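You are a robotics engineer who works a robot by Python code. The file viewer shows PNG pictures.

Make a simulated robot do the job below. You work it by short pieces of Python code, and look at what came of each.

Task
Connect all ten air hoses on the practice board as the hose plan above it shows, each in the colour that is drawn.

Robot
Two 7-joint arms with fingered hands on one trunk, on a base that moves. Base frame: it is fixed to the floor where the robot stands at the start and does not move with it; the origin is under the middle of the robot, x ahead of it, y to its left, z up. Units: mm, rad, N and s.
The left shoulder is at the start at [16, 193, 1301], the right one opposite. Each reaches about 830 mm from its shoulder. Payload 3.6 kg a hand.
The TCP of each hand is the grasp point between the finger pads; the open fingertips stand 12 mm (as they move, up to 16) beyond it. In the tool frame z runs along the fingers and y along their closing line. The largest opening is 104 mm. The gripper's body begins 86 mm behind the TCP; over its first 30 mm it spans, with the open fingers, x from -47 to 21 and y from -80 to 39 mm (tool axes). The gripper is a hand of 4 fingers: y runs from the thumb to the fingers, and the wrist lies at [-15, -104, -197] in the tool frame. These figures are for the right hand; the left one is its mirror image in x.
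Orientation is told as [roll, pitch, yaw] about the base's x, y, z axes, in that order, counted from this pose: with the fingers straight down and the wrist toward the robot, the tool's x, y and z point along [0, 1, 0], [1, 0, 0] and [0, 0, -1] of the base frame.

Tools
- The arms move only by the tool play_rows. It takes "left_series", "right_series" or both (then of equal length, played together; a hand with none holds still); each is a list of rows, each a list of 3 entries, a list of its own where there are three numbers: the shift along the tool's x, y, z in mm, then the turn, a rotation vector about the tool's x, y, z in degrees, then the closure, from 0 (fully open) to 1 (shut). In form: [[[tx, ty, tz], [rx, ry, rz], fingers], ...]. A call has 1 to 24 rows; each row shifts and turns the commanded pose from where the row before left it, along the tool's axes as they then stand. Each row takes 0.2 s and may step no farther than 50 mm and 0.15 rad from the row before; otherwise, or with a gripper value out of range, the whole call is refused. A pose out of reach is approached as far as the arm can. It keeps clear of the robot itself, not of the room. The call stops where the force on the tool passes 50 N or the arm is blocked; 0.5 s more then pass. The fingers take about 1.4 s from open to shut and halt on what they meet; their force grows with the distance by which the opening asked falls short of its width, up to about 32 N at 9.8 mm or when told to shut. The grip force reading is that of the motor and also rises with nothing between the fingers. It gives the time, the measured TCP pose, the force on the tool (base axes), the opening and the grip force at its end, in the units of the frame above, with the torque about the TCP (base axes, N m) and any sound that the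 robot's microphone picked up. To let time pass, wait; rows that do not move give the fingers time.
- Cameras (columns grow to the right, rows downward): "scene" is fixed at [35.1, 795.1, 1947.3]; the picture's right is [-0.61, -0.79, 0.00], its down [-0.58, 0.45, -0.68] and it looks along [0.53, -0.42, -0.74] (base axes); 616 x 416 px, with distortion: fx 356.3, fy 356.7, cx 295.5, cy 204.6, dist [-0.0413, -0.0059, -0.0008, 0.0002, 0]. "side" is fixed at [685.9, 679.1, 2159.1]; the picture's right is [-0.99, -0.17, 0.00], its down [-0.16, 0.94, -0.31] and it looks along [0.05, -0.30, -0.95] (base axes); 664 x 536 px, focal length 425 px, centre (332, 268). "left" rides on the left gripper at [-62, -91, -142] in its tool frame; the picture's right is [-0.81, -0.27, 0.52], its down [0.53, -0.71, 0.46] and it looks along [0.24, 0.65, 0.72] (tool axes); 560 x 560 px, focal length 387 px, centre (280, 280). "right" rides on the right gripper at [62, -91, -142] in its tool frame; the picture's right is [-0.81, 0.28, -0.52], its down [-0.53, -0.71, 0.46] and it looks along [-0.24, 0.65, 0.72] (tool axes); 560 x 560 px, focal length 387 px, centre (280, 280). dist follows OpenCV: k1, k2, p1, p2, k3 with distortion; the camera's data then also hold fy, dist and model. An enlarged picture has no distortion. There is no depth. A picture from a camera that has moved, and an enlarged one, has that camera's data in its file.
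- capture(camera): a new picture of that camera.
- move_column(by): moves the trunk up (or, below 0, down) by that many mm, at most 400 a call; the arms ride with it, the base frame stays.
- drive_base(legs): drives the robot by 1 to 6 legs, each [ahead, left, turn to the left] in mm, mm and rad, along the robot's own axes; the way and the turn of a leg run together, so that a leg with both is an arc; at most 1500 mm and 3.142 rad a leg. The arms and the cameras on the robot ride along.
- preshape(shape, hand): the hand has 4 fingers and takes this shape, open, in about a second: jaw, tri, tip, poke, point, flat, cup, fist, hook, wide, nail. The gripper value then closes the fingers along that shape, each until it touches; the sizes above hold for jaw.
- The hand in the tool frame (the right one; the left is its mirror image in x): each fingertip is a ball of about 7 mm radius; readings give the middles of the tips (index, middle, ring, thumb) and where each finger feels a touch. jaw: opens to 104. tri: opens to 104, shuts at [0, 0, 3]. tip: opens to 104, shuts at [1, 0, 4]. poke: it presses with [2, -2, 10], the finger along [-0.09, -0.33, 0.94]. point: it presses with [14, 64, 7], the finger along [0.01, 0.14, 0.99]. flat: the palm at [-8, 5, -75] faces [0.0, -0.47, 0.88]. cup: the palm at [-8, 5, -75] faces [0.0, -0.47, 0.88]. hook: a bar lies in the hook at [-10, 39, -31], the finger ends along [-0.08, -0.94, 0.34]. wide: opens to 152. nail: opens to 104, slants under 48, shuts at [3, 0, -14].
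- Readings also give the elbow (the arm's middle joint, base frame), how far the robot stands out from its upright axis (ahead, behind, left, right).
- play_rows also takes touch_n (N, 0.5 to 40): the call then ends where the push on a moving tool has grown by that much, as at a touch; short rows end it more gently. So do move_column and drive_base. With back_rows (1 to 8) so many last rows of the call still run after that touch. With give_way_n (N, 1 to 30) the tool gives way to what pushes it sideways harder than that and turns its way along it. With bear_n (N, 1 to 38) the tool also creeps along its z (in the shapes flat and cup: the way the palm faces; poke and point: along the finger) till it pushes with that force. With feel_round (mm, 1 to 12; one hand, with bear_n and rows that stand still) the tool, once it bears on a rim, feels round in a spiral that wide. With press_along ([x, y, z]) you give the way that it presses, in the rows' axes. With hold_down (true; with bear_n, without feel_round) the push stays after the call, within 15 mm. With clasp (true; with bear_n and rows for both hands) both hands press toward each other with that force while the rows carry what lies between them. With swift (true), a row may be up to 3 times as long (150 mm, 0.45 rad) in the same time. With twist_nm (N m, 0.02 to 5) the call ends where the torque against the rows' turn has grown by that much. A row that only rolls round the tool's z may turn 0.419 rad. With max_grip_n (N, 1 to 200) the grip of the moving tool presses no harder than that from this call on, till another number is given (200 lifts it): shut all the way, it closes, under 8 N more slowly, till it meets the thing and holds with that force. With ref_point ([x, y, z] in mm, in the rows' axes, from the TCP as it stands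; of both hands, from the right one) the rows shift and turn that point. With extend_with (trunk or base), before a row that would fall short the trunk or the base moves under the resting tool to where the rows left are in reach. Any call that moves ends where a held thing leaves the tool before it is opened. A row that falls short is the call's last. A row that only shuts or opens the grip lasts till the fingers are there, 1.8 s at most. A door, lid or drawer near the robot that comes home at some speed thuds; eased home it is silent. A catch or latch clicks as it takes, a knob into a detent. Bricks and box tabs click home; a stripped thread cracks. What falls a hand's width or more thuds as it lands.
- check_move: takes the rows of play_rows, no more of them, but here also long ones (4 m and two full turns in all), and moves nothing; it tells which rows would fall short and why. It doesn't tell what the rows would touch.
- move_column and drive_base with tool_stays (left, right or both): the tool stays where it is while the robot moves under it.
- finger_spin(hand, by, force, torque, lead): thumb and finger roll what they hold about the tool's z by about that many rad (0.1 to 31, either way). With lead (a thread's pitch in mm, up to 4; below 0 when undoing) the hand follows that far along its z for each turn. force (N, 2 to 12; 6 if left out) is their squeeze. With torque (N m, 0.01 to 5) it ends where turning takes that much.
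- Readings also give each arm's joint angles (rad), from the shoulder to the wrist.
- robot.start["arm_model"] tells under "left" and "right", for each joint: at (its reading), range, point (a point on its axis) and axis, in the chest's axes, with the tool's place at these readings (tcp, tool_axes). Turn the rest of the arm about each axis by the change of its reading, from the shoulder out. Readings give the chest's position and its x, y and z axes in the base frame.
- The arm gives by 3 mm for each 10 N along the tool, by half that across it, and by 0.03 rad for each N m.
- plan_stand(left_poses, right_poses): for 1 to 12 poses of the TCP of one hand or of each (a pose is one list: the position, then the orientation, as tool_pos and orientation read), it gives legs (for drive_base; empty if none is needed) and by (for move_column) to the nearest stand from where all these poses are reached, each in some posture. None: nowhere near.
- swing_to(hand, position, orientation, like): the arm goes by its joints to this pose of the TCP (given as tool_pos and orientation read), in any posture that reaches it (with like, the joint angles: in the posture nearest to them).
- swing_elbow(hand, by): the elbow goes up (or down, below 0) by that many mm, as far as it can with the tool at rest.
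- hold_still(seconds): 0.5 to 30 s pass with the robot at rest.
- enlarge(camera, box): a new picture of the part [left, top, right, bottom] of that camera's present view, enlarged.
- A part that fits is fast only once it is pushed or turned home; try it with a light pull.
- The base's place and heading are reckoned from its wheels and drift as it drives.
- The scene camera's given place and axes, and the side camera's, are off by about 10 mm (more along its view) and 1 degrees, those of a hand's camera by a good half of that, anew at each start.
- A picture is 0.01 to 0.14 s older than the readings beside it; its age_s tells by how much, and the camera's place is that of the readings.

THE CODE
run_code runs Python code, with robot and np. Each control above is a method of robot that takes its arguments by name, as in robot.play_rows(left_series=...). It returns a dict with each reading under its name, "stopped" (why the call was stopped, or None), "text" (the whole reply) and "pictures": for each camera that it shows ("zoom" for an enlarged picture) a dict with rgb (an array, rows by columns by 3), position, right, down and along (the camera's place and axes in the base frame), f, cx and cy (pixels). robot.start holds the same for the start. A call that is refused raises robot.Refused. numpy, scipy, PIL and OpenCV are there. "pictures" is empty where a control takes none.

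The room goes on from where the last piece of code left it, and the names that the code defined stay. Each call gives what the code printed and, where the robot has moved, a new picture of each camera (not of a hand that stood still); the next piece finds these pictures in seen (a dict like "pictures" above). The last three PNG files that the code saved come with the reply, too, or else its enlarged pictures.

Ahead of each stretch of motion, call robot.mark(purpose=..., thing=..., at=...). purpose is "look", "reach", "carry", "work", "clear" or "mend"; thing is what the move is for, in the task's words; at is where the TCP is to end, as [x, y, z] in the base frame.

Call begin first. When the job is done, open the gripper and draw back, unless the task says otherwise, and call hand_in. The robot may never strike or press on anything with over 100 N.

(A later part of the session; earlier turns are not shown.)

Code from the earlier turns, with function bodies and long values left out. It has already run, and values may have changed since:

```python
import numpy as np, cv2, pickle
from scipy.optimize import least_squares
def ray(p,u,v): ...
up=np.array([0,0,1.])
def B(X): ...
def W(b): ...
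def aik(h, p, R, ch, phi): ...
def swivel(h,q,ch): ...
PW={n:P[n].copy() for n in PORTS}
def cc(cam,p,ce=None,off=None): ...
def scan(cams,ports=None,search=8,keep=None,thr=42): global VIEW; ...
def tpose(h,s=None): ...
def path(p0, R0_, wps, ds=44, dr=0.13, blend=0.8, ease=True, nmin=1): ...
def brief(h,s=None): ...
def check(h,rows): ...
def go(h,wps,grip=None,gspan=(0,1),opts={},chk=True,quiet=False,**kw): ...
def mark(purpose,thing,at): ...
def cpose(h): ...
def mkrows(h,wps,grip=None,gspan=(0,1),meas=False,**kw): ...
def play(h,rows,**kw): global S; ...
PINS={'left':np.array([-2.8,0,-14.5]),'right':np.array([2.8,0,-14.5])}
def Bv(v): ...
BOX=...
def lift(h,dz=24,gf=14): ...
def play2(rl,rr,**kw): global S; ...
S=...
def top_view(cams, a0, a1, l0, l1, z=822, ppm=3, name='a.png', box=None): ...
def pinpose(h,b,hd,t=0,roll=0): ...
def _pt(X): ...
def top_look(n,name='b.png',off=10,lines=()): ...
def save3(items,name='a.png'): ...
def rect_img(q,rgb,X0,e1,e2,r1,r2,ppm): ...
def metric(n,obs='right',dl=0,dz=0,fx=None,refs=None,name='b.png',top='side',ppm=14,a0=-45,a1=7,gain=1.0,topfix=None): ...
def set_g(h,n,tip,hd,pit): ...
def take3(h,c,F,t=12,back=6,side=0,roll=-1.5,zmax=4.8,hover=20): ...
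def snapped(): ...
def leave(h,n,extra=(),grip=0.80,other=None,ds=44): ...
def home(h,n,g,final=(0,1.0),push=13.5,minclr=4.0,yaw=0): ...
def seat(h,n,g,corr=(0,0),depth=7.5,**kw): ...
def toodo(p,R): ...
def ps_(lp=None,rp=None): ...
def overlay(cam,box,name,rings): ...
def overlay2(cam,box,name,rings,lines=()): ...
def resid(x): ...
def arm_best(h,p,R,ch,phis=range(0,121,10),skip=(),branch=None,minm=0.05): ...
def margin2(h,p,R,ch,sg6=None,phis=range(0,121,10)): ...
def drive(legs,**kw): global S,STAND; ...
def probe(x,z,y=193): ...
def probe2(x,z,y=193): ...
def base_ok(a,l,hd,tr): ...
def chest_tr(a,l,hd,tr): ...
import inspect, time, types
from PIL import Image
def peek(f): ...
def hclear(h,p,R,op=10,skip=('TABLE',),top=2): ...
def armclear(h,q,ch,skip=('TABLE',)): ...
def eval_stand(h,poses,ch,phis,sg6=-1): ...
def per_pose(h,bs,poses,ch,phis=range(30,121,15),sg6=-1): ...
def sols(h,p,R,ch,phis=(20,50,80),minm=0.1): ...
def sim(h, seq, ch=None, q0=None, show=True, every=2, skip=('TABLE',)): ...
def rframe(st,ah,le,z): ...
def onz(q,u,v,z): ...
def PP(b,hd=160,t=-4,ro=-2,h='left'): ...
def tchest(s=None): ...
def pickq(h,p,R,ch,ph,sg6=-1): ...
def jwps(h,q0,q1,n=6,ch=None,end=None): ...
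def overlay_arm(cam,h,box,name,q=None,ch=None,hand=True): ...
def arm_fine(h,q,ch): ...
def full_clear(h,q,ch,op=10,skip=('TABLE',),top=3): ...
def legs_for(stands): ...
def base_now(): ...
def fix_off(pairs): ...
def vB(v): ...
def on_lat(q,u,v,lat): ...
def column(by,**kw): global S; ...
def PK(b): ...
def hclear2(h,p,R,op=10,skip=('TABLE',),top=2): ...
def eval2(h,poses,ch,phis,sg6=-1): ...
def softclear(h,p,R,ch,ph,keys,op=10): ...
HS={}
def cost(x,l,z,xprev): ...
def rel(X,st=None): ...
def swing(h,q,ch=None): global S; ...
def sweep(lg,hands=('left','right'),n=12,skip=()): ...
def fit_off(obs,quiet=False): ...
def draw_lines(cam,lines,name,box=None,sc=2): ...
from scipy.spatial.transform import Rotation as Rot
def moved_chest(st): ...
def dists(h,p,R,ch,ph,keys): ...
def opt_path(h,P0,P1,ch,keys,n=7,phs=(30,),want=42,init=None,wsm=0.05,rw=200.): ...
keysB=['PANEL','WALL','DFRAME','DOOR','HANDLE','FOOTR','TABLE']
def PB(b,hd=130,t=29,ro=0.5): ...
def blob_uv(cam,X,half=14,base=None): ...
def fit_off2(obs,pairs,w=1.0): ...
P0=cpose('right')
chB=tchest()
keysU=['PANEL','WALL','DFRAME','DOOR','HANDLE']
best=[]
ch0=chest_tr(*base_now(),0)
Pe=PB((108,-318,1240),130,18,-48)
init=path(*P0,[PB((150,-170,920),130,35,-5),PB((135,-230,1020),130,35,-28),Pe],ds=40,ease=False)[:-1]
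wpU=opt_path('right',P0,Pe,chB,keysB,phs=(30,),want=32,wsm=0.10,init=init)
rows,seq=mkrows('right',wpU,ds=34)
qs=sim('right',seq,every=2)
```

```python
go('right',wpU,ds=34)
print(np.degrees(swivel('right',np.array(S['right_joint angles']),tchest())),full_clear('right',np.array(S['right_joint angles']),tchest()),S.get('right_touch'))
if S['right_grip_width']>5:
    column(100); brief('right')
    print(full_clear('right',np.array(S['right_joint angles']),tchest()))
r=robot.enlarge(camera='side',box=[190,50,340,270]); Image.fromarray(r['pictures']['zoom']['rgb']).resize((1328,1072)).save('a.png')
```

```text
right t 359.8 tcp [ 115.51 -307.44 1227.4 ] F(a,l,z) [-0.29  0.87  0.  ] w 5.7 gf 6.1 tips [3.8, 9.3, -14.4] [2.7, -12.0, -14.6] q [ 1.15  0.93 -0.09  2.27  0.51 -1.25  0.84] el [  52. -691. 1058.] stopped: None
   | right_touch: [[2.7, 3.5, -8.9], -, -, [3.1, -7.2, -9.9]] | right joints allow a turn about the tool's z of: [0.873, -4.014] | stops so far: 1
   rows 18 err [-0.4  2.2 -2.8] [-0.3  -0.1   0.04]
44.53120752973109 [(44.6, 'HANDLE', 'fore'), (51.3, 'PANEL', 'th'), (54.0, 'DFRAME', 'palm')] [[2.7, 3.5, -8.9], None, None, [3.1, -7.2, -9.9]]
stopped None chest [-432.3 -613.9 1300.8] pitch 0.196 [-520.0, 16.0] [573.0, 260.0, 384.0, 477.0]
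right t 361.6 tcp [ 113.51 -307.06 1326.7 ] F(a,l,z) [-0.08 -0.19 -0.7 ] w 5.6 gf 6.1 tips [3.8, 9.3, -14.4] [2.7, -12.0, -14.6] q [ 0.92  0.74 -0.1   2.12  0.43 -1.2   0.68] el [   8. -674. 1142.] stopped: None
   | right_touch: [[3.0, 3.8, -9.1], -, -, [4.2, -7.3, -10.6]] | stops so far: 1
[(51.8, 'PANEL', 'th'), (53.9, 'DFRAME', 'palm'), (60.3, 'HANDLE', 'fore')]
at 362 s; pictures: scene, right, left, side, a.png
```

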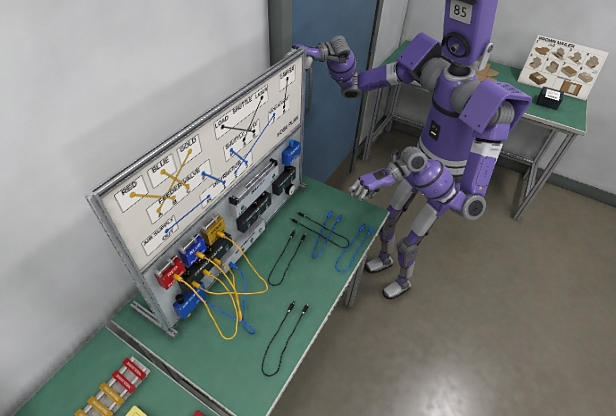

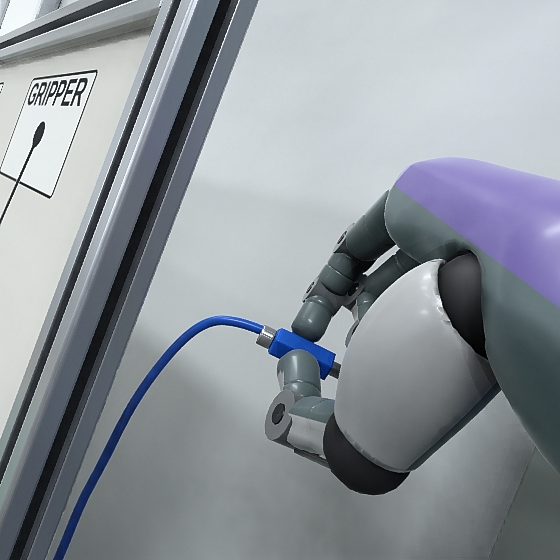

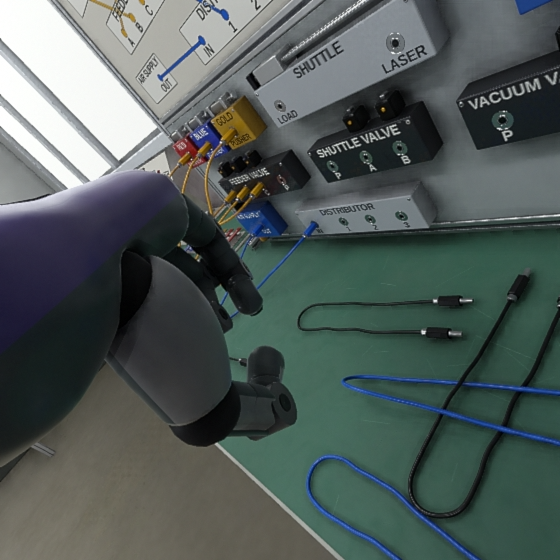

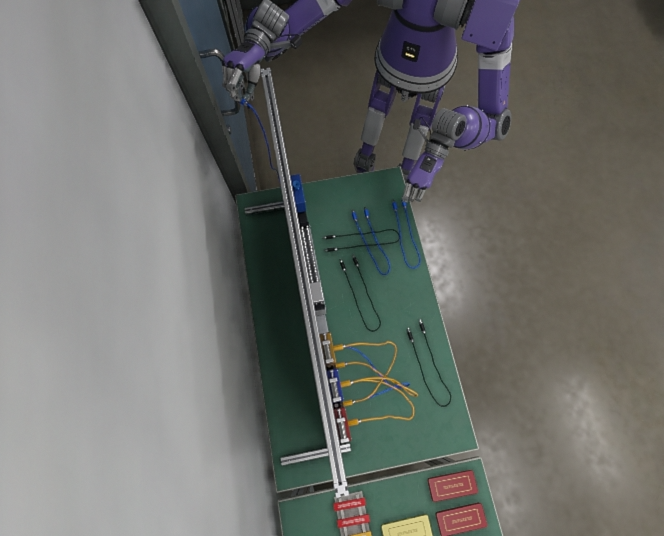

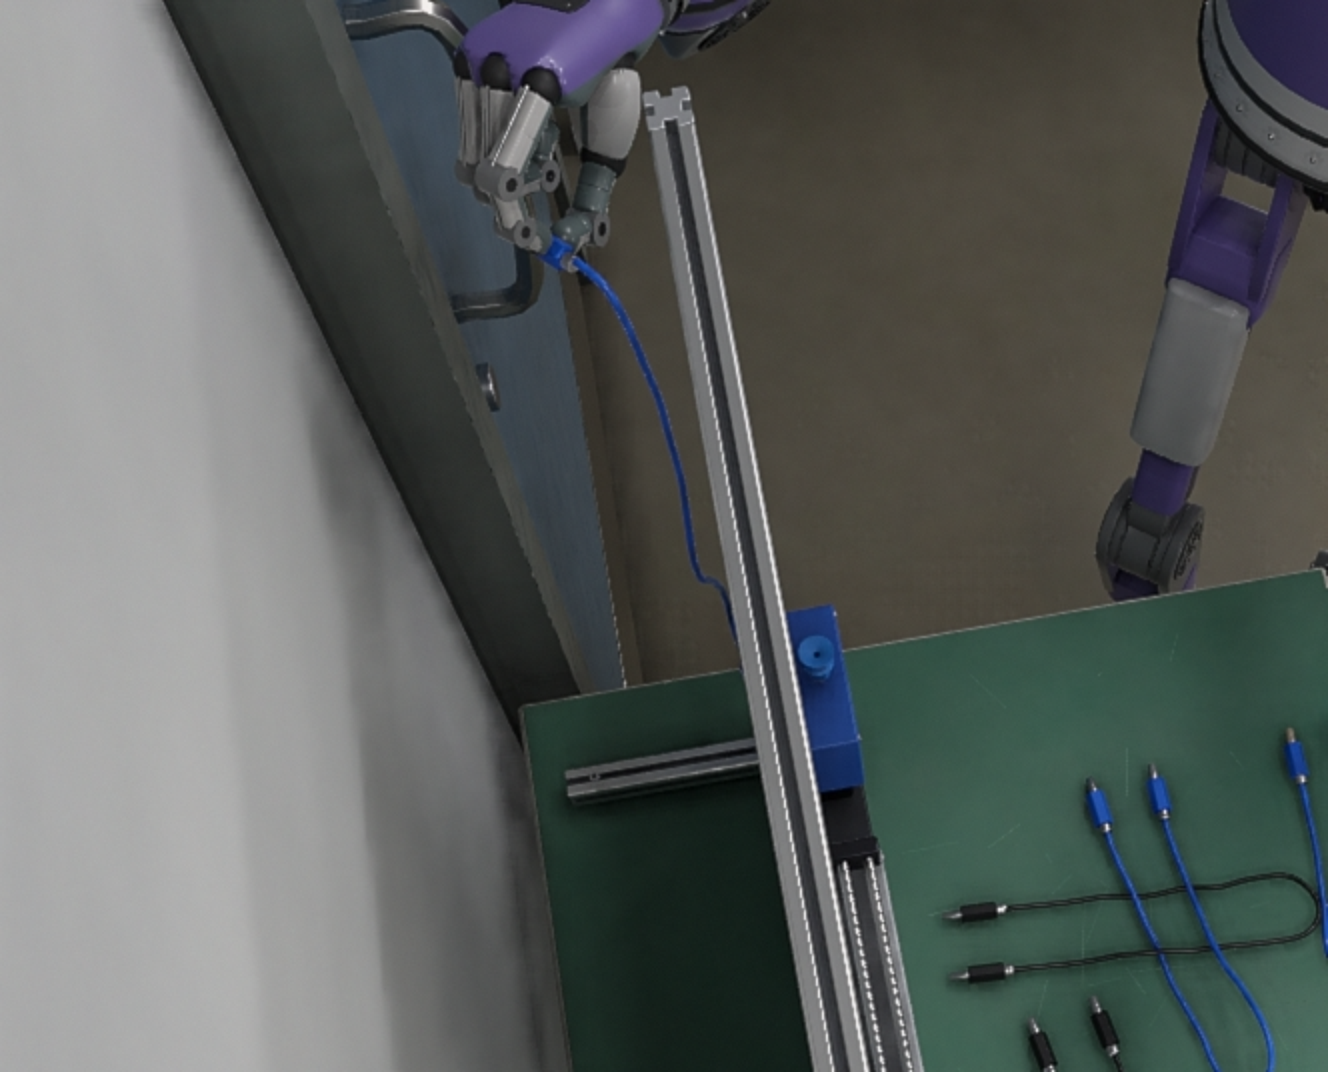

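```python
def mg(h,P,ch,phis=(15,30,45,60,75),sg6=-1):
    b=-1
    for ph in phis:
        for q,m in aik(h,P[0],P[1],ch,np.radians(ph)):
            if sg6 is None or np.sign(q[5])==sg6: b=max(b,min(m,q[3]-0.25))
    return round(float(b),2)
def insP(h,n,t=12,ro=0): return pinpose(h,B(PW[n])+np.array([-22,0,1.5]),0,t,ro)
picks={'B1f':((-209,-198),-87),'B1r':((-165,-196),-87),'B2f':((-345,-211),-90),'B2r':((-310,-206),-90),'K2r':((-66,-134),-3),'K1f':((-135,-34),-80),'K3f':((-295,220),-88),'strip':((-290,-290),-120),'corner':((-90,-260),-90)}
for a in (-586,-540):
  for l in (-200,-140,-80,-20,40):
    ch_=chest_tr(a,l,0,0)
    print(a,l,'ok' if base_ok(a,l,0,0) else 'NO','ins',{n:mg('left',insP('left',n),ch_) for n in ('D1','D2','D3','FV_P','SV_P','SV_B','VV_P','VV_A','LOAD','LASER','GRIP')})
    print('        pick',{k:mg('left',pinpose('left',[c[0],c[1],828],hd,12,-1.5),ch_) for k,(c,hd) in picks.items()})
```

```text
-586 -200 ok ins {'D1': 0.58, 'D2': 0.5, 'D3': 0.43, 'FV_P': 0.48, 'SV_P': 0.28, 'SV_B': 0.17, 'VV_P': 0.14, 'VV_A': 0.17, 'LOAD': 0.14, 'LASER': -1.0, 'GRIP': -1.0}
        pick {'B1f': 0.69, 'B1r': 0.82, 'B2f': 0.43, 'B2r': 0.48, 'K2r': 0.33, 'K1f': 0.8, 'K3f': 0.82, 'strip': 0.67, 'corner': 0.62}
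-586 -140 ok ins {'D1': 0.49, 'D2': 0.43, 'D3': 0.39, 'FV_P': 0.37, 'SV_P': 0.21, 'SV_B': 0.14, 'VV_P': 0.17, 'VV_A': -1.0, 'LOAD': 0.06, 'LASER': -1.0, 'GRIP': 0.0}
        pick {'B1f': 0.74, 'B1r': 0.71, 'B2f': 0.55, 'B2r': 0.6, 'K2r': -1.0, 'K1f': 0.81, 'K3f': 0.66, 'strip': 0.63, 'corner': 0.43}
-586 -80 ok ins {'D1': 0.43, 'D2': 0.39, 'D3': 0.38, 'FV_P': 0.28, 'SV_P': 0.17, 'SV_B': 0.14, 'VV_P': -1.0, 'VV_A': -1.0, 'LOAD': 0.0, 'LASER': -1.0, 'GRIP': -1.0}
        pick {'B1f': 0.55, 'B1r': 0.53, 'B2f': 0.54, 'B2r': 0.57, 'K2r': -1.0, 'K1f': 0.87, 'K3f': 0.53, 'strip': 0.44, 'corner': 0.21}
-586 -20 ok ins {'D1': 0.39, 'D2': 0.38, 'D3': 0.31, 'FV_P': 0.21, 'SV_P': 0.14, 'SV_B': 0.18, 'VV_P': -1.0, 'VV_A': -1.0, 'LOAD': -1.0, 'LASER': 0.05, 'GRIP': -1.0}
        pick {'B1f': 0.35, 'B1r': 0.33, 'B2f': 0.37, 'B2r': 0.38, 'K2r': -1.0, 'K1f': 0.77, 'K3f': 0.44, 'strip': 0.24, 'corner': -1.0}
-586 40 ok ins {'D1': 0.38, 'D2': 0.29, 'D3': -1.0, 'FV_P': 0.17, 'SV_P': 0.15, 'SV_B': -1.0, 'VV_P': -1.0, 'VV_A': -1.0, 'LOAD': -1.0, 'LASER': -1.0, 'GRIP': -1.0}
        pick {'B1f': 0.14, 'B1r': 0.1, 'B2f': 0.17, 'B2r': 0.18, 'K2r': -1.0, 'K1f': 0.59, 'K3f': 0.39, 'strip': 0.01, 'corner': -1.0}
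-540 -200 NO ins {'D1': 0.47, 'D2': 0.39, 'D3': 0.32, 'FV_P': 0.39, 'SV_P': 0.19, 'SV_B': 0.07, 'VV_P': 0.02, 'VV_A': 0.03, 'LOAD': 0.05, 'LASER': -1.0, 'GRIP': -1.0}
        pick {'B1f': 0.58, 'B1r': 0.69, 'B2f': 0.38, 'B2r': 0.41, 'K2r': 0.27, 'K1f': 0.65, 'K3f': 0.73, 'strip': 0.57, 'corner': 0.68}
-540 -140 NO ins {'D1': 0.38, 'D2': 0.32, 'D3': 0.27, 'FV_P': 0.28, 'SV_P': 0.11, 'SV_B': 0.03, 'VV_P': 0.03, 'VV_A': 0.08, 'LOAD': -1.0, 'LASER': -1.0, 'GRIP': -1.0}
        pick {'B1f': 0.69, 'B1r': 0.74, 'B2f': 0.51, 'B2r': 0.53, 'K2r': 0.24, 'K1f': 0.66, 'K3f': 0.58, 'strip': 0.65, 'corner': 0.5}
-540 -80 ok ins {'D1': 0.31, 'D2': 0.27, 'D3': 0.24, 'FV_P': 0.19, 'SV_P': 0.06, 'SV_B': 0.02, 'VV_P': 0.08, 'VV_A': -1.0, 'LOAD': -1.0, 'LASER': -1.0, 'GRIP': -1.0}
        pick {'B1f': 0.57, 'B1r': 0.56, 'B2f': 0.53, 'B2r': 0.56, 'K2r': -1.0, 'K1f': 0.72, 'K3f': 0.45, 'strip': 0.45, 'corner': 0.3}
-540 -20 ok ins {'D1': 0.26, 'D2': 0.24, 'D3': 0.25, 'FV_P': 0.11, 'SV_P': 0.03, 'SV_B': 0.04, 'VV_P': -1.0, 'VV_A': -1.0, 'LOAD': -1.0, 'LASER': -1.0, 'GRIP': -1.0}
        pick {'B1f': 0.38, 'B1r': 0.36, 'B2f': 0.37, 'B2r': 0.39, 'K2r': -1.0, 'K1f': 0.78, 'K3f': 0.36, 'strip': 0.25, 'corner': 0.05}
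-540 40 ok ins {'D1': 0.24, 'D2': 0.25, 'D3': 0.26, 'FV_P': 0.06, 'SV_P': 0.02, 'SV_B': 0.09, 'VV_P': -1.0, 'VV_A': -1.0, 'LOAD': -1.0, 'LASER': -1.0, 'GRIP': -1.0}
        pick {'B1f': 0.17, 'B1r': 0.15, 'B2f': 0.17, 'B2r': 0.19, 'K2r': -1.0, 'K1f': 0.63, 'K3f': 0.31, 'strip': 0.04, 'corner': -1.0}
at 362 s; pictures: none, as the robot has not moved
```

```python
P0=cpose('right'); chB=tchest(); R0h=P0[1]
dh=np.array([np.cos(np.radians(29)),0,np.sin(np.radians(29))])   # hose leaves this way in the tool frame
print('pin',B(P0[0]+R0h@PINS['right']).round(),'hose dir',vB(R0h@dh).round(2))
def hosept(P): 
    d=P[1]@dh; return B(P[0]+P[1]@PINS['right']+np.array([d[0],d[1],0])*55)
def seq_opt(h,targets,P0,ch,keys,ph=30,want=35,fix_end=None,wr=25.):
    out=[]; Rprev=P0[1]
    for k,(tg,wz) in enumerate(targets):
        def mk(v):
            R=Rot.from_rotvec(v).as_matrix()@Rprev; d=R@dh
            return (W(tg)-np.array([d[0],d[1],0])*55*wz-R@PINS[h],R)
        def res(v):
            d,q=dists(h,*mk(v),ch,ph,keys)
            r=np.full(len(keys)+1,150.) if d is None else np.maximum(want-d,0)
            return np.r_[r,wr*v]
        r=least_squares(res,np.zeros(3),diff_step=None,x_scale=0.1,jac='3-point'); P=mk(r.x); out.append(P); Rprev=P[1]
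        d,q=dists(h,*P,ch,ph,keys); print(tg,B(P[0]).round(),'z',vB(P[1][:,2]).round(2),'hose',vB(P[1]@dh).round(2),None if d is None else (d.round()[[0,-1]],q.round(2)))
    return out
tg=[((62,-318,1345),1),((20,-335,1345),1),((-35,-325,1345),1),((-85,-290,1335),1)]
wpO=seq_opt('right',tg,P0,chB,['PANEL','DFRAME','HANDLE','GRIPB'])
```

```text
pin [ 106. -315. 1336.] hose dir [-0.52  0.84 -0.13]
(62, -318, 1345) [  98. -356. 1335.] z [ 0.34  0.69 -0.64] hose [-0.52  0.84 -0.13] (array([74., 49.]), array([ 0.84,  0.73,  0.09,  2.27,  0.51, -1.33,  0.62]))
(20, -335, 1345) [  59. -369. 1334.] z [ 0.25  0.68 -0.69] hose [-0.61  0.78 -0.15] (array([66., 34.]), array([ 0.85,  0.77,  0.13,  2.34,  0.68, -1.44,  0.63]))
(-35, -325, 1345) [   8. -354. 1333.] z [ 0.11  0.63 -0.76] hose [-0.71  0.68 -0.18] (array([40., 34.]), array([ 1.01,  0.74,  0.01,  2.34,  0.82, -1.59,  0.68]))
(-85, -290, 1335) [ -40. -317. 1323.] z [ 0.06  0.6  -0.8 ] hose [-0.76  0.63 -0.19] (array([40., 35.]), array([ 1.12,  0.58, -0.16,  2.34,  0.72, -1.71,  0.72]))
at 362 s; pictures: none, as the robot has not moved
```

```python
rows,seq=mkrows('right',wpO,ds=18); print(len(rows)); qs=sim('right',seq,every=4)
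go('right',wpO,ds=18); print(S.get('right_touch'))
r=robot.enlarge(camera='scene',box=[260,30,420,250]); Image.fromarray(r['pictures']['zoom']['rgb']).resize((1232,832)).save('a.png')
```

```text
13
   3 [  89. -359. 1335.] [ 0.83  0.84  0.05  2.28  0.57 -1.3   0.71] e 0.0 [(67.5, 'DFRAME', 'rPIP')] el [  13. -715. 1146.]
   7 [  22. -358. 1334.] [ 0.97  0.86 -0.01  2.34  0.82 -1.47  0.74] e 0.0 [(46.3, 'PANEL', 'iPIP')] el [  25. -703. 1171.]
   11 [ -35. -321. 1324.] [ 1.15  0.74 -0.24  2.34  0.79 -1.59  0.83] e 0.0 [(37.0, 'PANEL', 'iPIP')] el [  25. -649. 1184.]
   12 [ -40. -317. 1323.] [ 1.16  0.73 -0.26  2.34  0.79 -1.6   0.84] e 0.1 [(39.7, 'PANEL', 'rPIP')] el [  24. -644. 1185.]
right t 367.9 tcp [ -39.92 -317.76 1325.8 ] F(a,l,z) [-0.11  0.26  0.3 ] w 5.6 gf 6.3 tips [3.8, 9.3, -14.4] [2.7, -12.0, -14.6] q [ 1.17  0.73 -0.25  2.34  0.8  -1.6   0.84] el [  25. -646. 1185.] stopped: None
   | right_touch: [[2.9, 4.3, -9.0], -, -, [3.8, -6.6, -9.8]] | right joints allow a turn about the tool's z of: [1.92, -3.84] | stops so far: 1
   rows 13 err [ 0.5 -0.7  3. ] [ 0.18  0.14 -0.08]
[[2.9, 4.3, -9.0], None, None, [3.8, -6.6, -9.8]]
at 368 s; pictures: scene, right, side, a.png
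```

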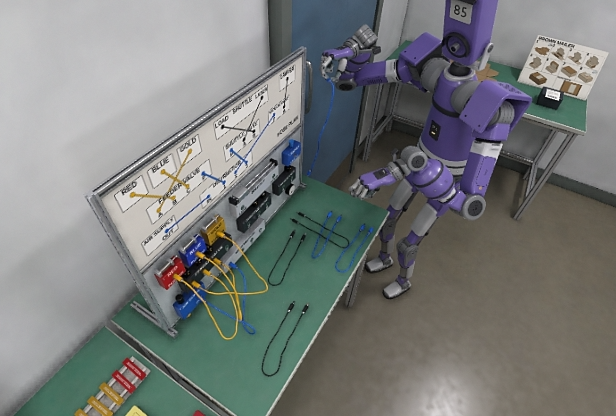

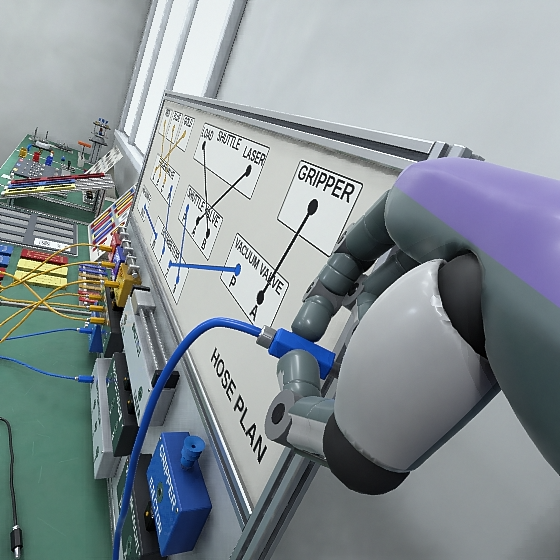

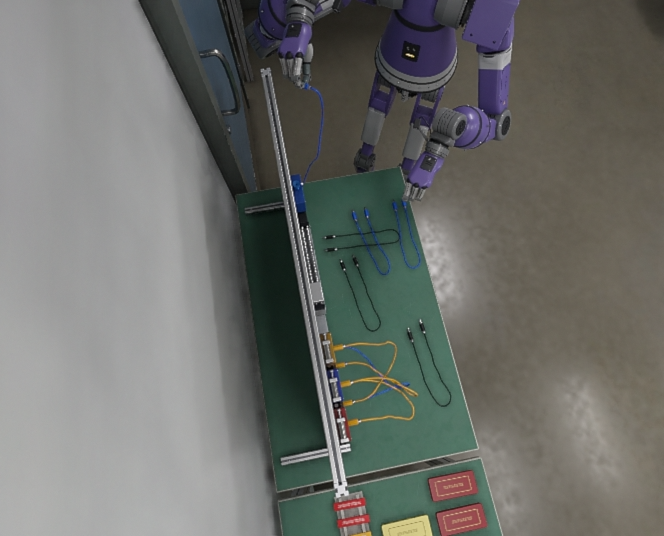

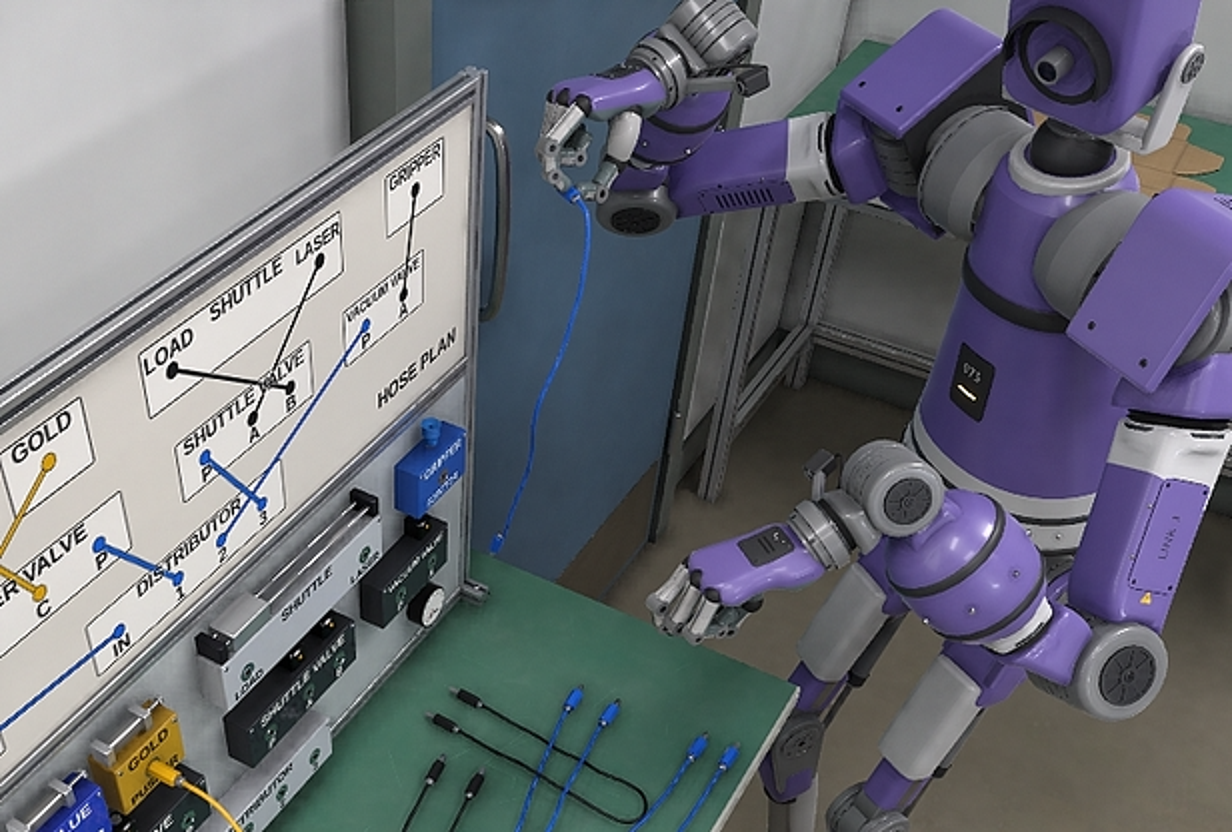

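```python
def blue_low(cam,box):
    p=robot.capture(camera=cam)['pictures'][cam]; q=cc(cam,p); rgb=p['rgb'].astype(int)
    m=(rgb[...,2]>rgb[...,0]+70)&(rgb[...,2]>rgb[...,1]+45); x0,y0,x1,y1=box; mm=np.zeros_like(m); mm[y0:y1,x0:x1]=m[y0:y1,x0:x1]
    ys,xs=np.nonzero(mm)
    if not len(ys): return None
    k=ys>=ys.max()-2; return q,xs[k].mean()+0.5,ys[k].mean()+0.5
for i in range(7):
    o=blue_low('scene',(302,130,345,205))
    if o:
        q,u,v=o; d=vB(np.array(ray(q,u,v)[1]) if isinstance(ray(q,u,v),tuple) else np.array(ray(q,u,v))); P=B(np.array(q['position']))
        print(round(u),round(v),[(P+d*(l-P[1])/d[1]).round().tolist() for l in (-260,-290,-320)])
    time.sleep(0.15)
```

```text
324 182 [[-94.0, -260.0, 924.0], [-81.0, -290.0, 893.0], [-67.0, -320.0, 863.0]]
324 182 [[-95.0, -260.0, 923.0], [-81.0, -290.0, 893.0], [-67.0, -320.0, 862.0]]
324 183 [[-95.0, -260.0, 922.0], [-82.0, -290.0, 892.0], [-68.0, -320.0, 861.0]]
324 183 [[-95.0, -260.0, 922.0], [-82.0, -290.0, 892.0], [-68.0, -320.0, 861.0]]
325 182 [[-99.0, -260.0, 925.0], [-86.0, -290.0, 895.0], [-72.0, -320.0, 864.0]]
325 183 [[-99.0, -260.0, 921.0], [-86.0, -290.0, 890.0], [-72.0, -320.0, 860.0]]
325 183 [[-100.0, -260.0, 921.0], [-87.0, -290.0, 891.0], [-73.0, -320.0, 860.0]]
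at 373 s; pictures: none, as the robot has not moved
```

```python
def slerp(Ra,Rb,s): return Rot.from_rotvec(Rot.from_matrix(Rb@Ra.T).as_rotvec()*s).as_matrix()@Ra
Pend=pinpose('right',[-252,-288,834],108,29,0); Rn=cpose('right')[1]
def hp(tg,R):
    d=R@dh; return (W(tg)-np.array([d[0],d[1],0])*55-R@PINS['right'],R)
trk_=[((-86,-286,1275),0.0),((-97,-205,1198),0.12),((-137,-132,1120),0.3),((-205,-122,1045),0.55),((-252,-180,962),0.8),((-266,-228,885),0.95)]
wpL=[hp(t,slerp(Rn,Pend[1],s)) for t,s in trk_]+[Pend]
rowsR,seqR=mkrows('right',wpL,ds=30); print(len(rowsR)); qsR=sim('right',seqR,every=3)
pl,Rl=cpose('left'); bl=rframe(base_now(),430,340,1070)
rowsL,seqL=mkrows('left',[(W(bl),Rl)],ds=30); print(len(rowsL)); qsL=sim('left',seqL,every=4)
def self_clear(qL,qR,ch=None):
    ch=tchest() if ch is None else ch; o=[]
    for h,q in (('left',qL),('right',qR)):
        p,R,n2,P2,r2=arm_fine(h,q,ch); nm,A,r=HS[h]; o.append((list(nm)+n2,np.r_[p+A@R.T,P2],np.r_[r,r2]))
    D=np.linalg.norm(o[0][1][:,None]-o[1][1][None],axis=-1)-o[0][2][:,None]-o[1][2][None]; i,j=np.unravel_index(D.argmin(),D.shape); return round(float(D[i,j])),o[0][0][i],o[1][0][j]
print([self_clear(qsL[min(i,len(qsL)-1)],qsR[i]) for i in range(0,len(qsR),2)])
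```

```text
24
   2 [ -43. -304. 1255.] [ 0.93  0.73 -0.28  2.39  0.62 -1.46  0.84] e 0.0 [(32.1, 'PANEL', 'rPIP')] el [   6. -671. 1138.]
   5 [ -53. -245. 1195.] [ 0.88  0.58 -0.47  2.25  0.35 -1.38  0.89] e 0.0 [(29.3, 'PANEL', 'palm')] el [ -24. -637. 1105.]
   8 [ -83. -191. 1135.] [ 0.85  0.39 -0.61  2.08  0.11 -1.35  0.99] e 0.0 [(49.7, 'CUP', 'rPIP')] el [ -66. -599. 1077.]
   11 [-131. -165. 1075.] [ 0.78  0.22 -0.72  1.96 -0.12 -1.38  1.15] e 0.0 [(81.0, 'GRIPB', 'palm')] el [-117. -577. 1051.]
   14 [-185. -176. 1014.] [ 0.64  0.1  -0.8   1.91 -0.31 -1.43  1.32] e 0.0 [(132.7, 'GRIPB', 'palm')] el [-168. -584. 1024.]
   17 [-225. -221.  953.] [ 0.45  0.08 -0.86  1.95 -0.45 -1.46  1.49] e 0.0 [(173.2, 'VV', 'iPIP')] el [-204. -627.  999.]
   20 [-245. -267.  883.] [ 0.28  0.12 -0.89  1.91 -0.54 -1.38  1.67] e 0.0 [(202.5, 'FOOTR', 'iPIP')] el [-224. -678.  987.]
   23 [-253. -284.  820.] [ 0.21  0.13 -0.89  1.76 -0.59 -1.25  1.82] e 0.0 [(195.1, 'FOOTR', 'iPIP')] el [-234. -696.  985.]
8
   3 [-384.  -92. 1063.] [ 0.3   0.64  0.01  2.29  0.48 -1.29  0.34] e 0.0 [(332.4, 'YLOOP', 'iPIP')] el [-704. -340. 1051.]
   7 [-469.  -65. 1070.] [ 0.08  0.77  0.34  2.24  0.77 -1.15  0.18] e 0.0 [(353.3, 'YLOOP', 'iPIP')] el [-766. -362. 1078.]
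[(245, 'upper', 'upper'), (245, 'upper', 'upper'), (245, 'upper', 'upper'), (245, 'upper', 'upper'), (245, 'upper', 'upper'), (245, 'upper', 'upper'), (223, 'cam', 'cam'), (194, 'cam', 'cam'), (185, 'cam', 'cam'), (191, 'cam', 'cam'), (213, 'cam', 'cam'), (244, 'cam', 'cam')]
at 373 s; pictures: none, as the robot has not moved
```

```python
c1=check('right',rowsR); c2=check('left',rowsL); print(c1[0],c2[0])
if c1[0] and c2[0]:
    mark('carry','blue hose from behind the board',Pend[0])
    play2(rowsL,rowsR); brief('right')
    top_view(['side'],-380,20,-380,60,ppm=2.6,name='a.png')
else: print(c1[1],c2[1])
```

```text
True True
right t 377.8 tcp [-255.74 -286.17  819.5 ] F(a,l,z) [-0.08 -0.72  0.7 ] w 5.7 gf 6.5 tips [3.8, 9.3, -14.4] [2.7, -12.0, -14.6] q [ 0.29  0.19 -0.99  1.76 -0.54 -1.3   1.92] el [-208. -689.  991.] stopped: None
   | right_touch: [[3.2, 4.7, -9.4], -, -, [3.3, -7.2, -11.1]] | left joints allow a turn about the tool's z of: [3.665, -4.538] | right joints allow a turn about the tool's z of: [0.349, -6.283] | stops so far: 1
at 378 s; pictures: scene, right, left, side, a.png
```

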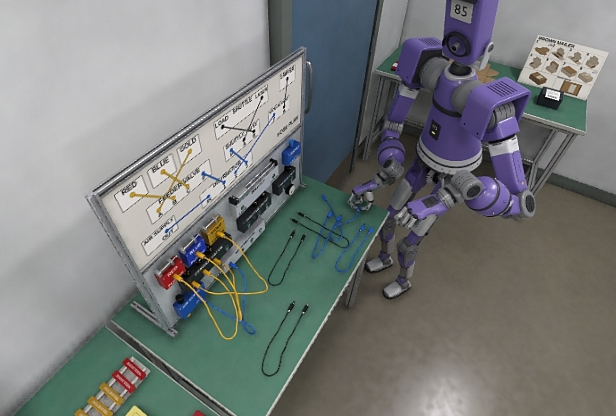

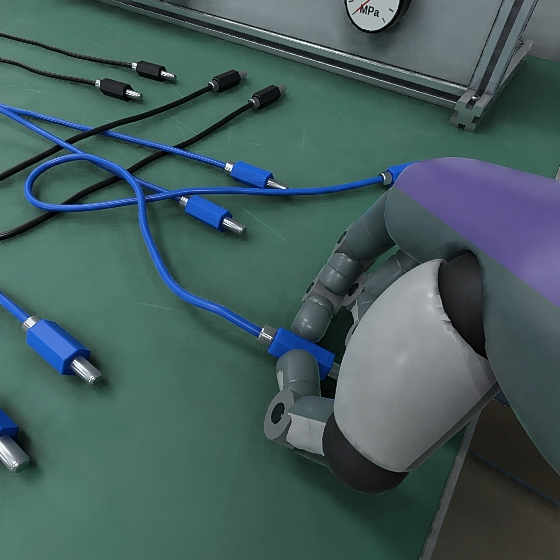

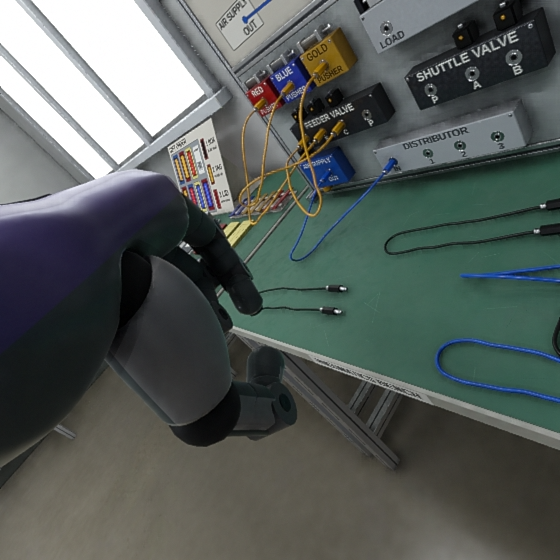

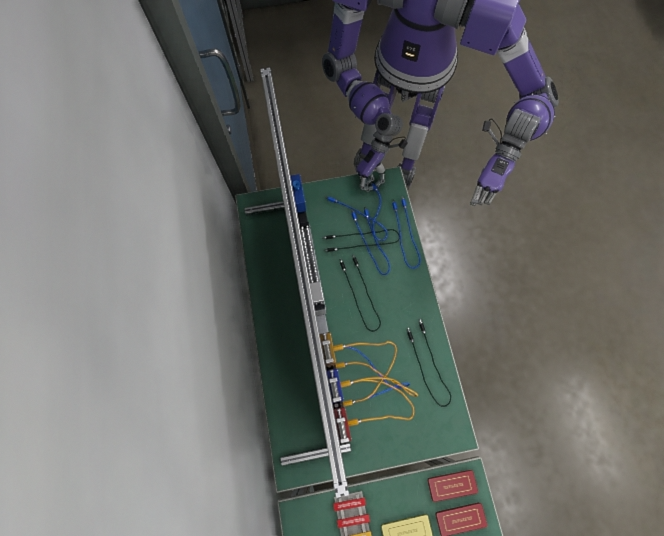

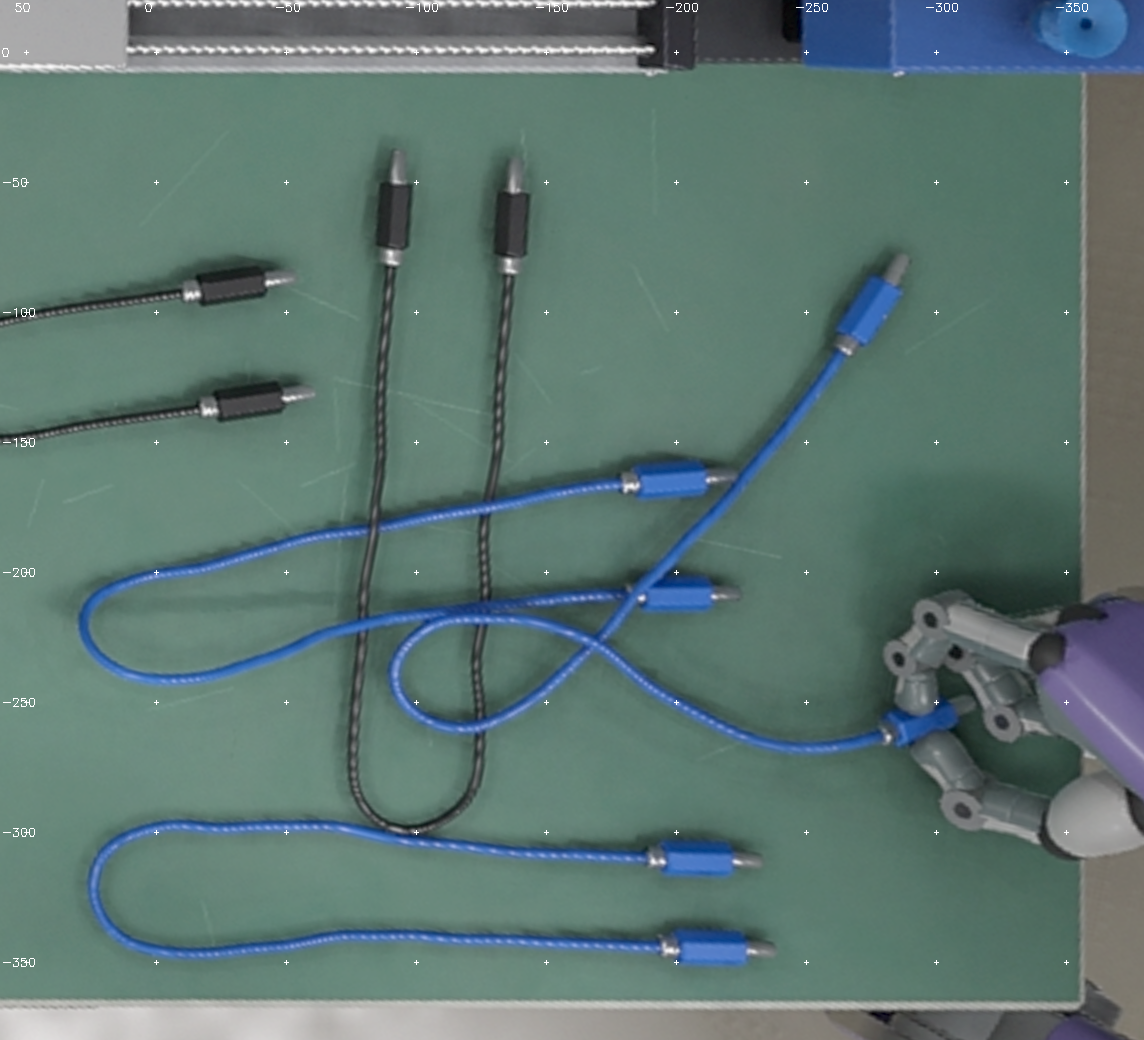

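```python
mark('clear','blue hose laid on the table',W([-260,-300,950]))
play('right',[[[0,0,0],[0,0,0],0.78]],max_grip_n=14)
p,R=cpose('right')
go('right',[(p+up*40,R),(p+up*120+Bv([0,-5,0]),R)])
BOX['YLOOP']=(-235,0,232,490,820,1000)
lg=legs_for([(-565,-545,42),(-612,-370,16),(-590,-205,0)]); print(np.round(lg,2)); sweep(lg)
top_view(['side'],-380,20,-380,60,ppm=2.6,name='a.png')
```

```text
right t 380.6 tcp [-252.92 -288.82  942.6 ] F(a,l,z) [ 0.71  0.15 -0.1 ] w 23.2 gf 0.0 tips [2.9, 18.6, -14.3] [2.9, -19.1, -15.5] q [ 0.36  0.16 -0.95  2.12 -0.45 -1.65  1.68] el [-202. -664.  993.] stopped: None
   | right joints allow a turn about the tool's z of: [0.349, -5.411] | stops so far: 1
   rows 4 err [0.5 0.  2.6] [-0.    0.36  0.12]
[[-39.59 146.93  -0.24]
 [ 44.11 177.36  -0.45]
 [ 44.9  160.85  -0.28]]
  to -565 -545 42 leg dist 289 (127.8, 'TABLE', 'th', 'right', 0)
  to -612 -370 16 leg dist 284 (127.8, 'TABLE', 'th', 'right', 0)
  to -590 -205 0 leg dist 275 (63.1, 'YLOOP2', 'rDIP', 'left', 11)
at 381 s; pictures: scene, right, side, a.png
```

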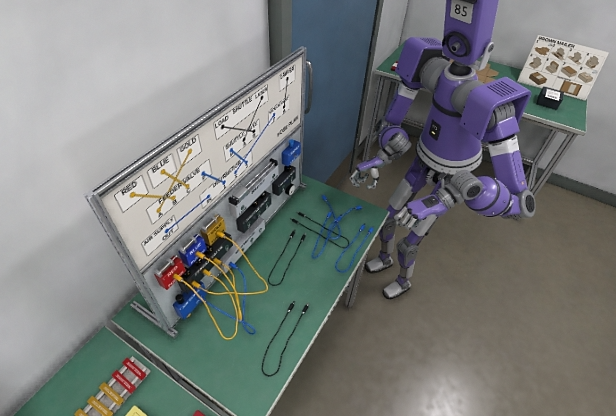

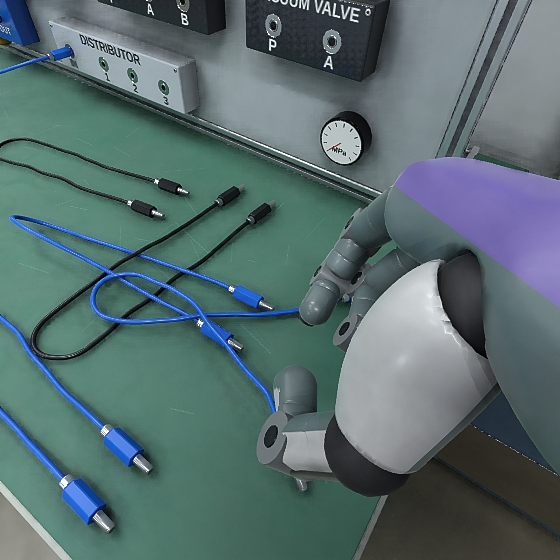

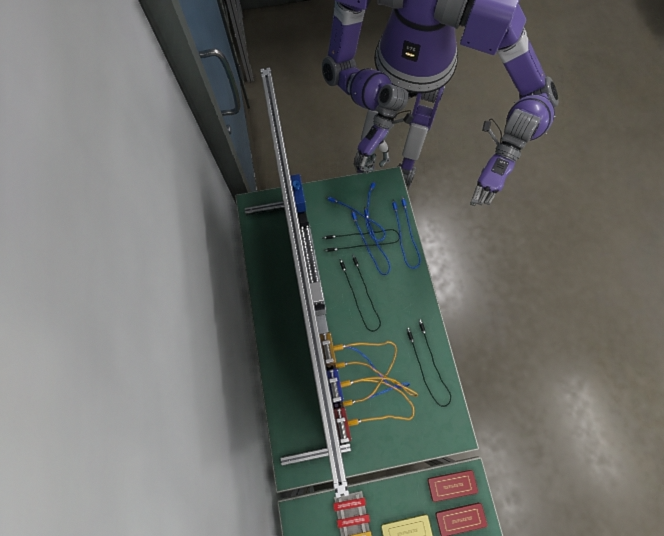

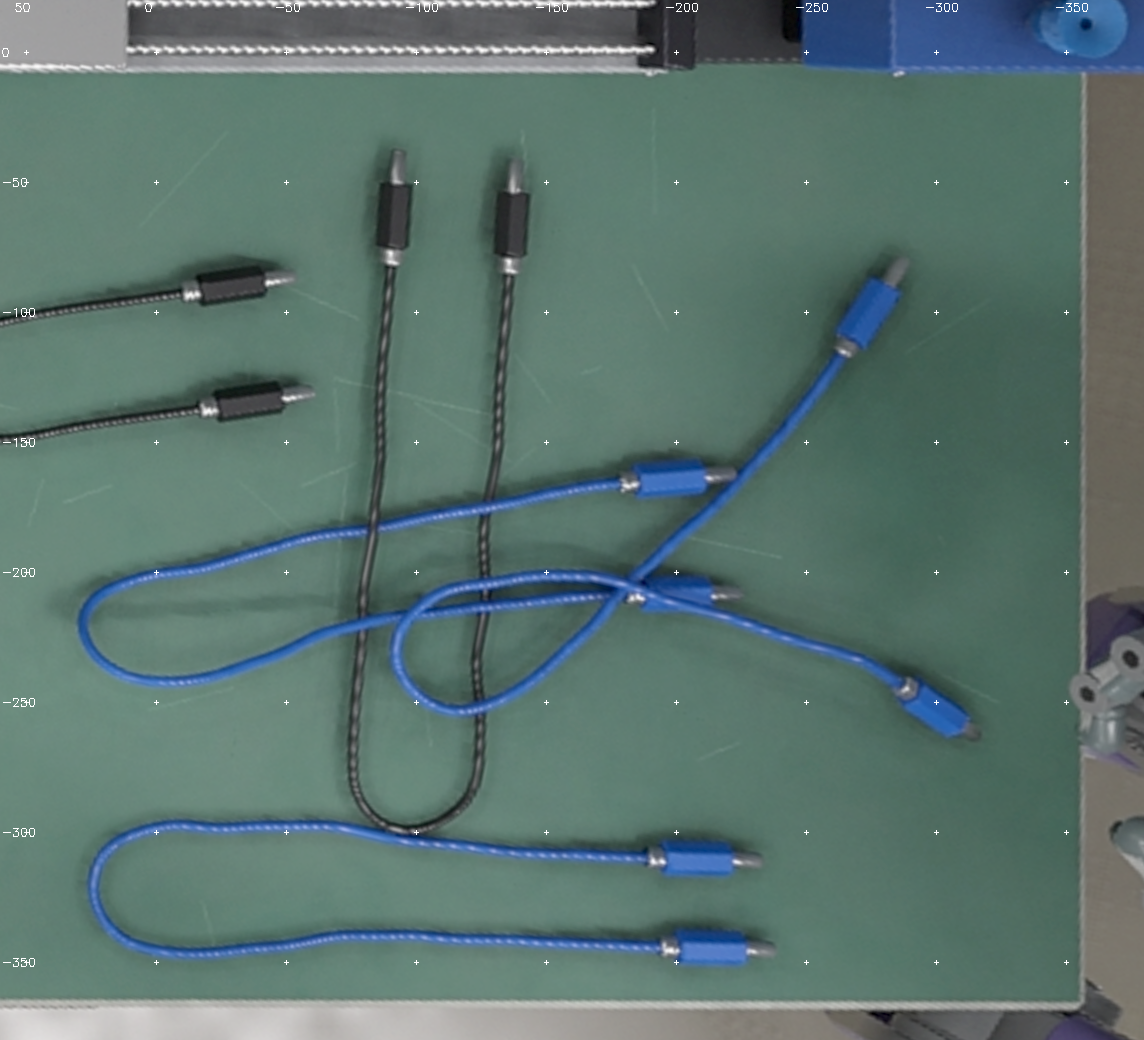

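```python
mark('reach','blue hose for DISTRIBUTOR 1',W([-99,-274,828]))
drive(lg); print(base_now()); brief('left'); brief('right')
new=scan(['left','right'],ports=['VV_P','VV_A','LASER','SV_A','SV_B','SV_P','LOAD','D1','D2','D3','FV_P','GRIP'],search=22)
print([(o['cam'][0],o['n'],round(float(o['sc']))) for o in new])
if len(new)>3: e=fit_off(new); print(base_now())
```

```text
stopped None [268.4, -106.6, 0.375]
(np.float64(-591.5), np.float64(-196.8), -0.55)
left t 386.2 tcp [-157.78  137.   1072.5 ] F(a,l,z) [-0.3   0.34 -0.8 ] w 20.6 gf 0.1 tips [-4.0, 17.9, -13.8] [-2.3, -19.1, -15.5] q [ 0.07  0.76  0.35  2.24  0.78 -1.16  0.17] el [-568.  222. 1077.] stopped: None
   | stops so far: 1
right t 386.2 tcp [-222.67 -168.26  941.8 ] F(a,l,z) [-0.02  0.22 -0.7 ] w 23.2 gf 0.1 tips [2.9, 18.6, -14.3] [2.9, -19.1, -15.5] q [ 0.35  0.16 -0.95  2.12 -0.45 -1.65  1.68] el [-507. -414.  993.] stopped: None
   | stops so far: 1
[('l', 'VV_P', 85), ('l', 'LASER', 83), ('l', 'SV_A', 85), ('l', 'SV_B', 85), ('l', 'SV_P', 83), ('l', 'LOAD', 84), ('l', 'D1', 84), ('l', 'D2', 83), ('l', 'D3', 84), ('l', 'FV_P', 48), ('r', 'VV_P', 84), ('r', 'VV_A', 85)]
OFF [48.7016, 3.7791, -0.0225] [('l', 'VV_P', 85, [-0.0, -0.6]), ('l', 'LASER', 83, [0.0, -0.5]), ('l', 'SV_A', 85, [0.1, -0.2]), ('l', 'SV_B', 85, [0.1, -0.4]), ('l', 'SV_P', 83, [0.0, -0.2]), ('l', 'LOAD', 84, [-0.1, -0.1]), ('l', 'D1', 84, [0.2, 0.0]), ('l', 'D2', 83, [0.2, -0.1]), ('l', 'D3', 84, [0.1, -0.3]), ('l', 'FV_P', 48, [-0.2, 0.2]), ('r', 'VV_P', 84, [-2.6, 0.7]), ('r', 'VV_A', 85, [-2.5, 0.7])]
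(np.float64(-594.9), np.float64(-196.7), 0.25)
at 386 s; pictures: scene, right, left, side, 1437_zoom.png, 1439_zoom.png, 1440_zoom.png
```

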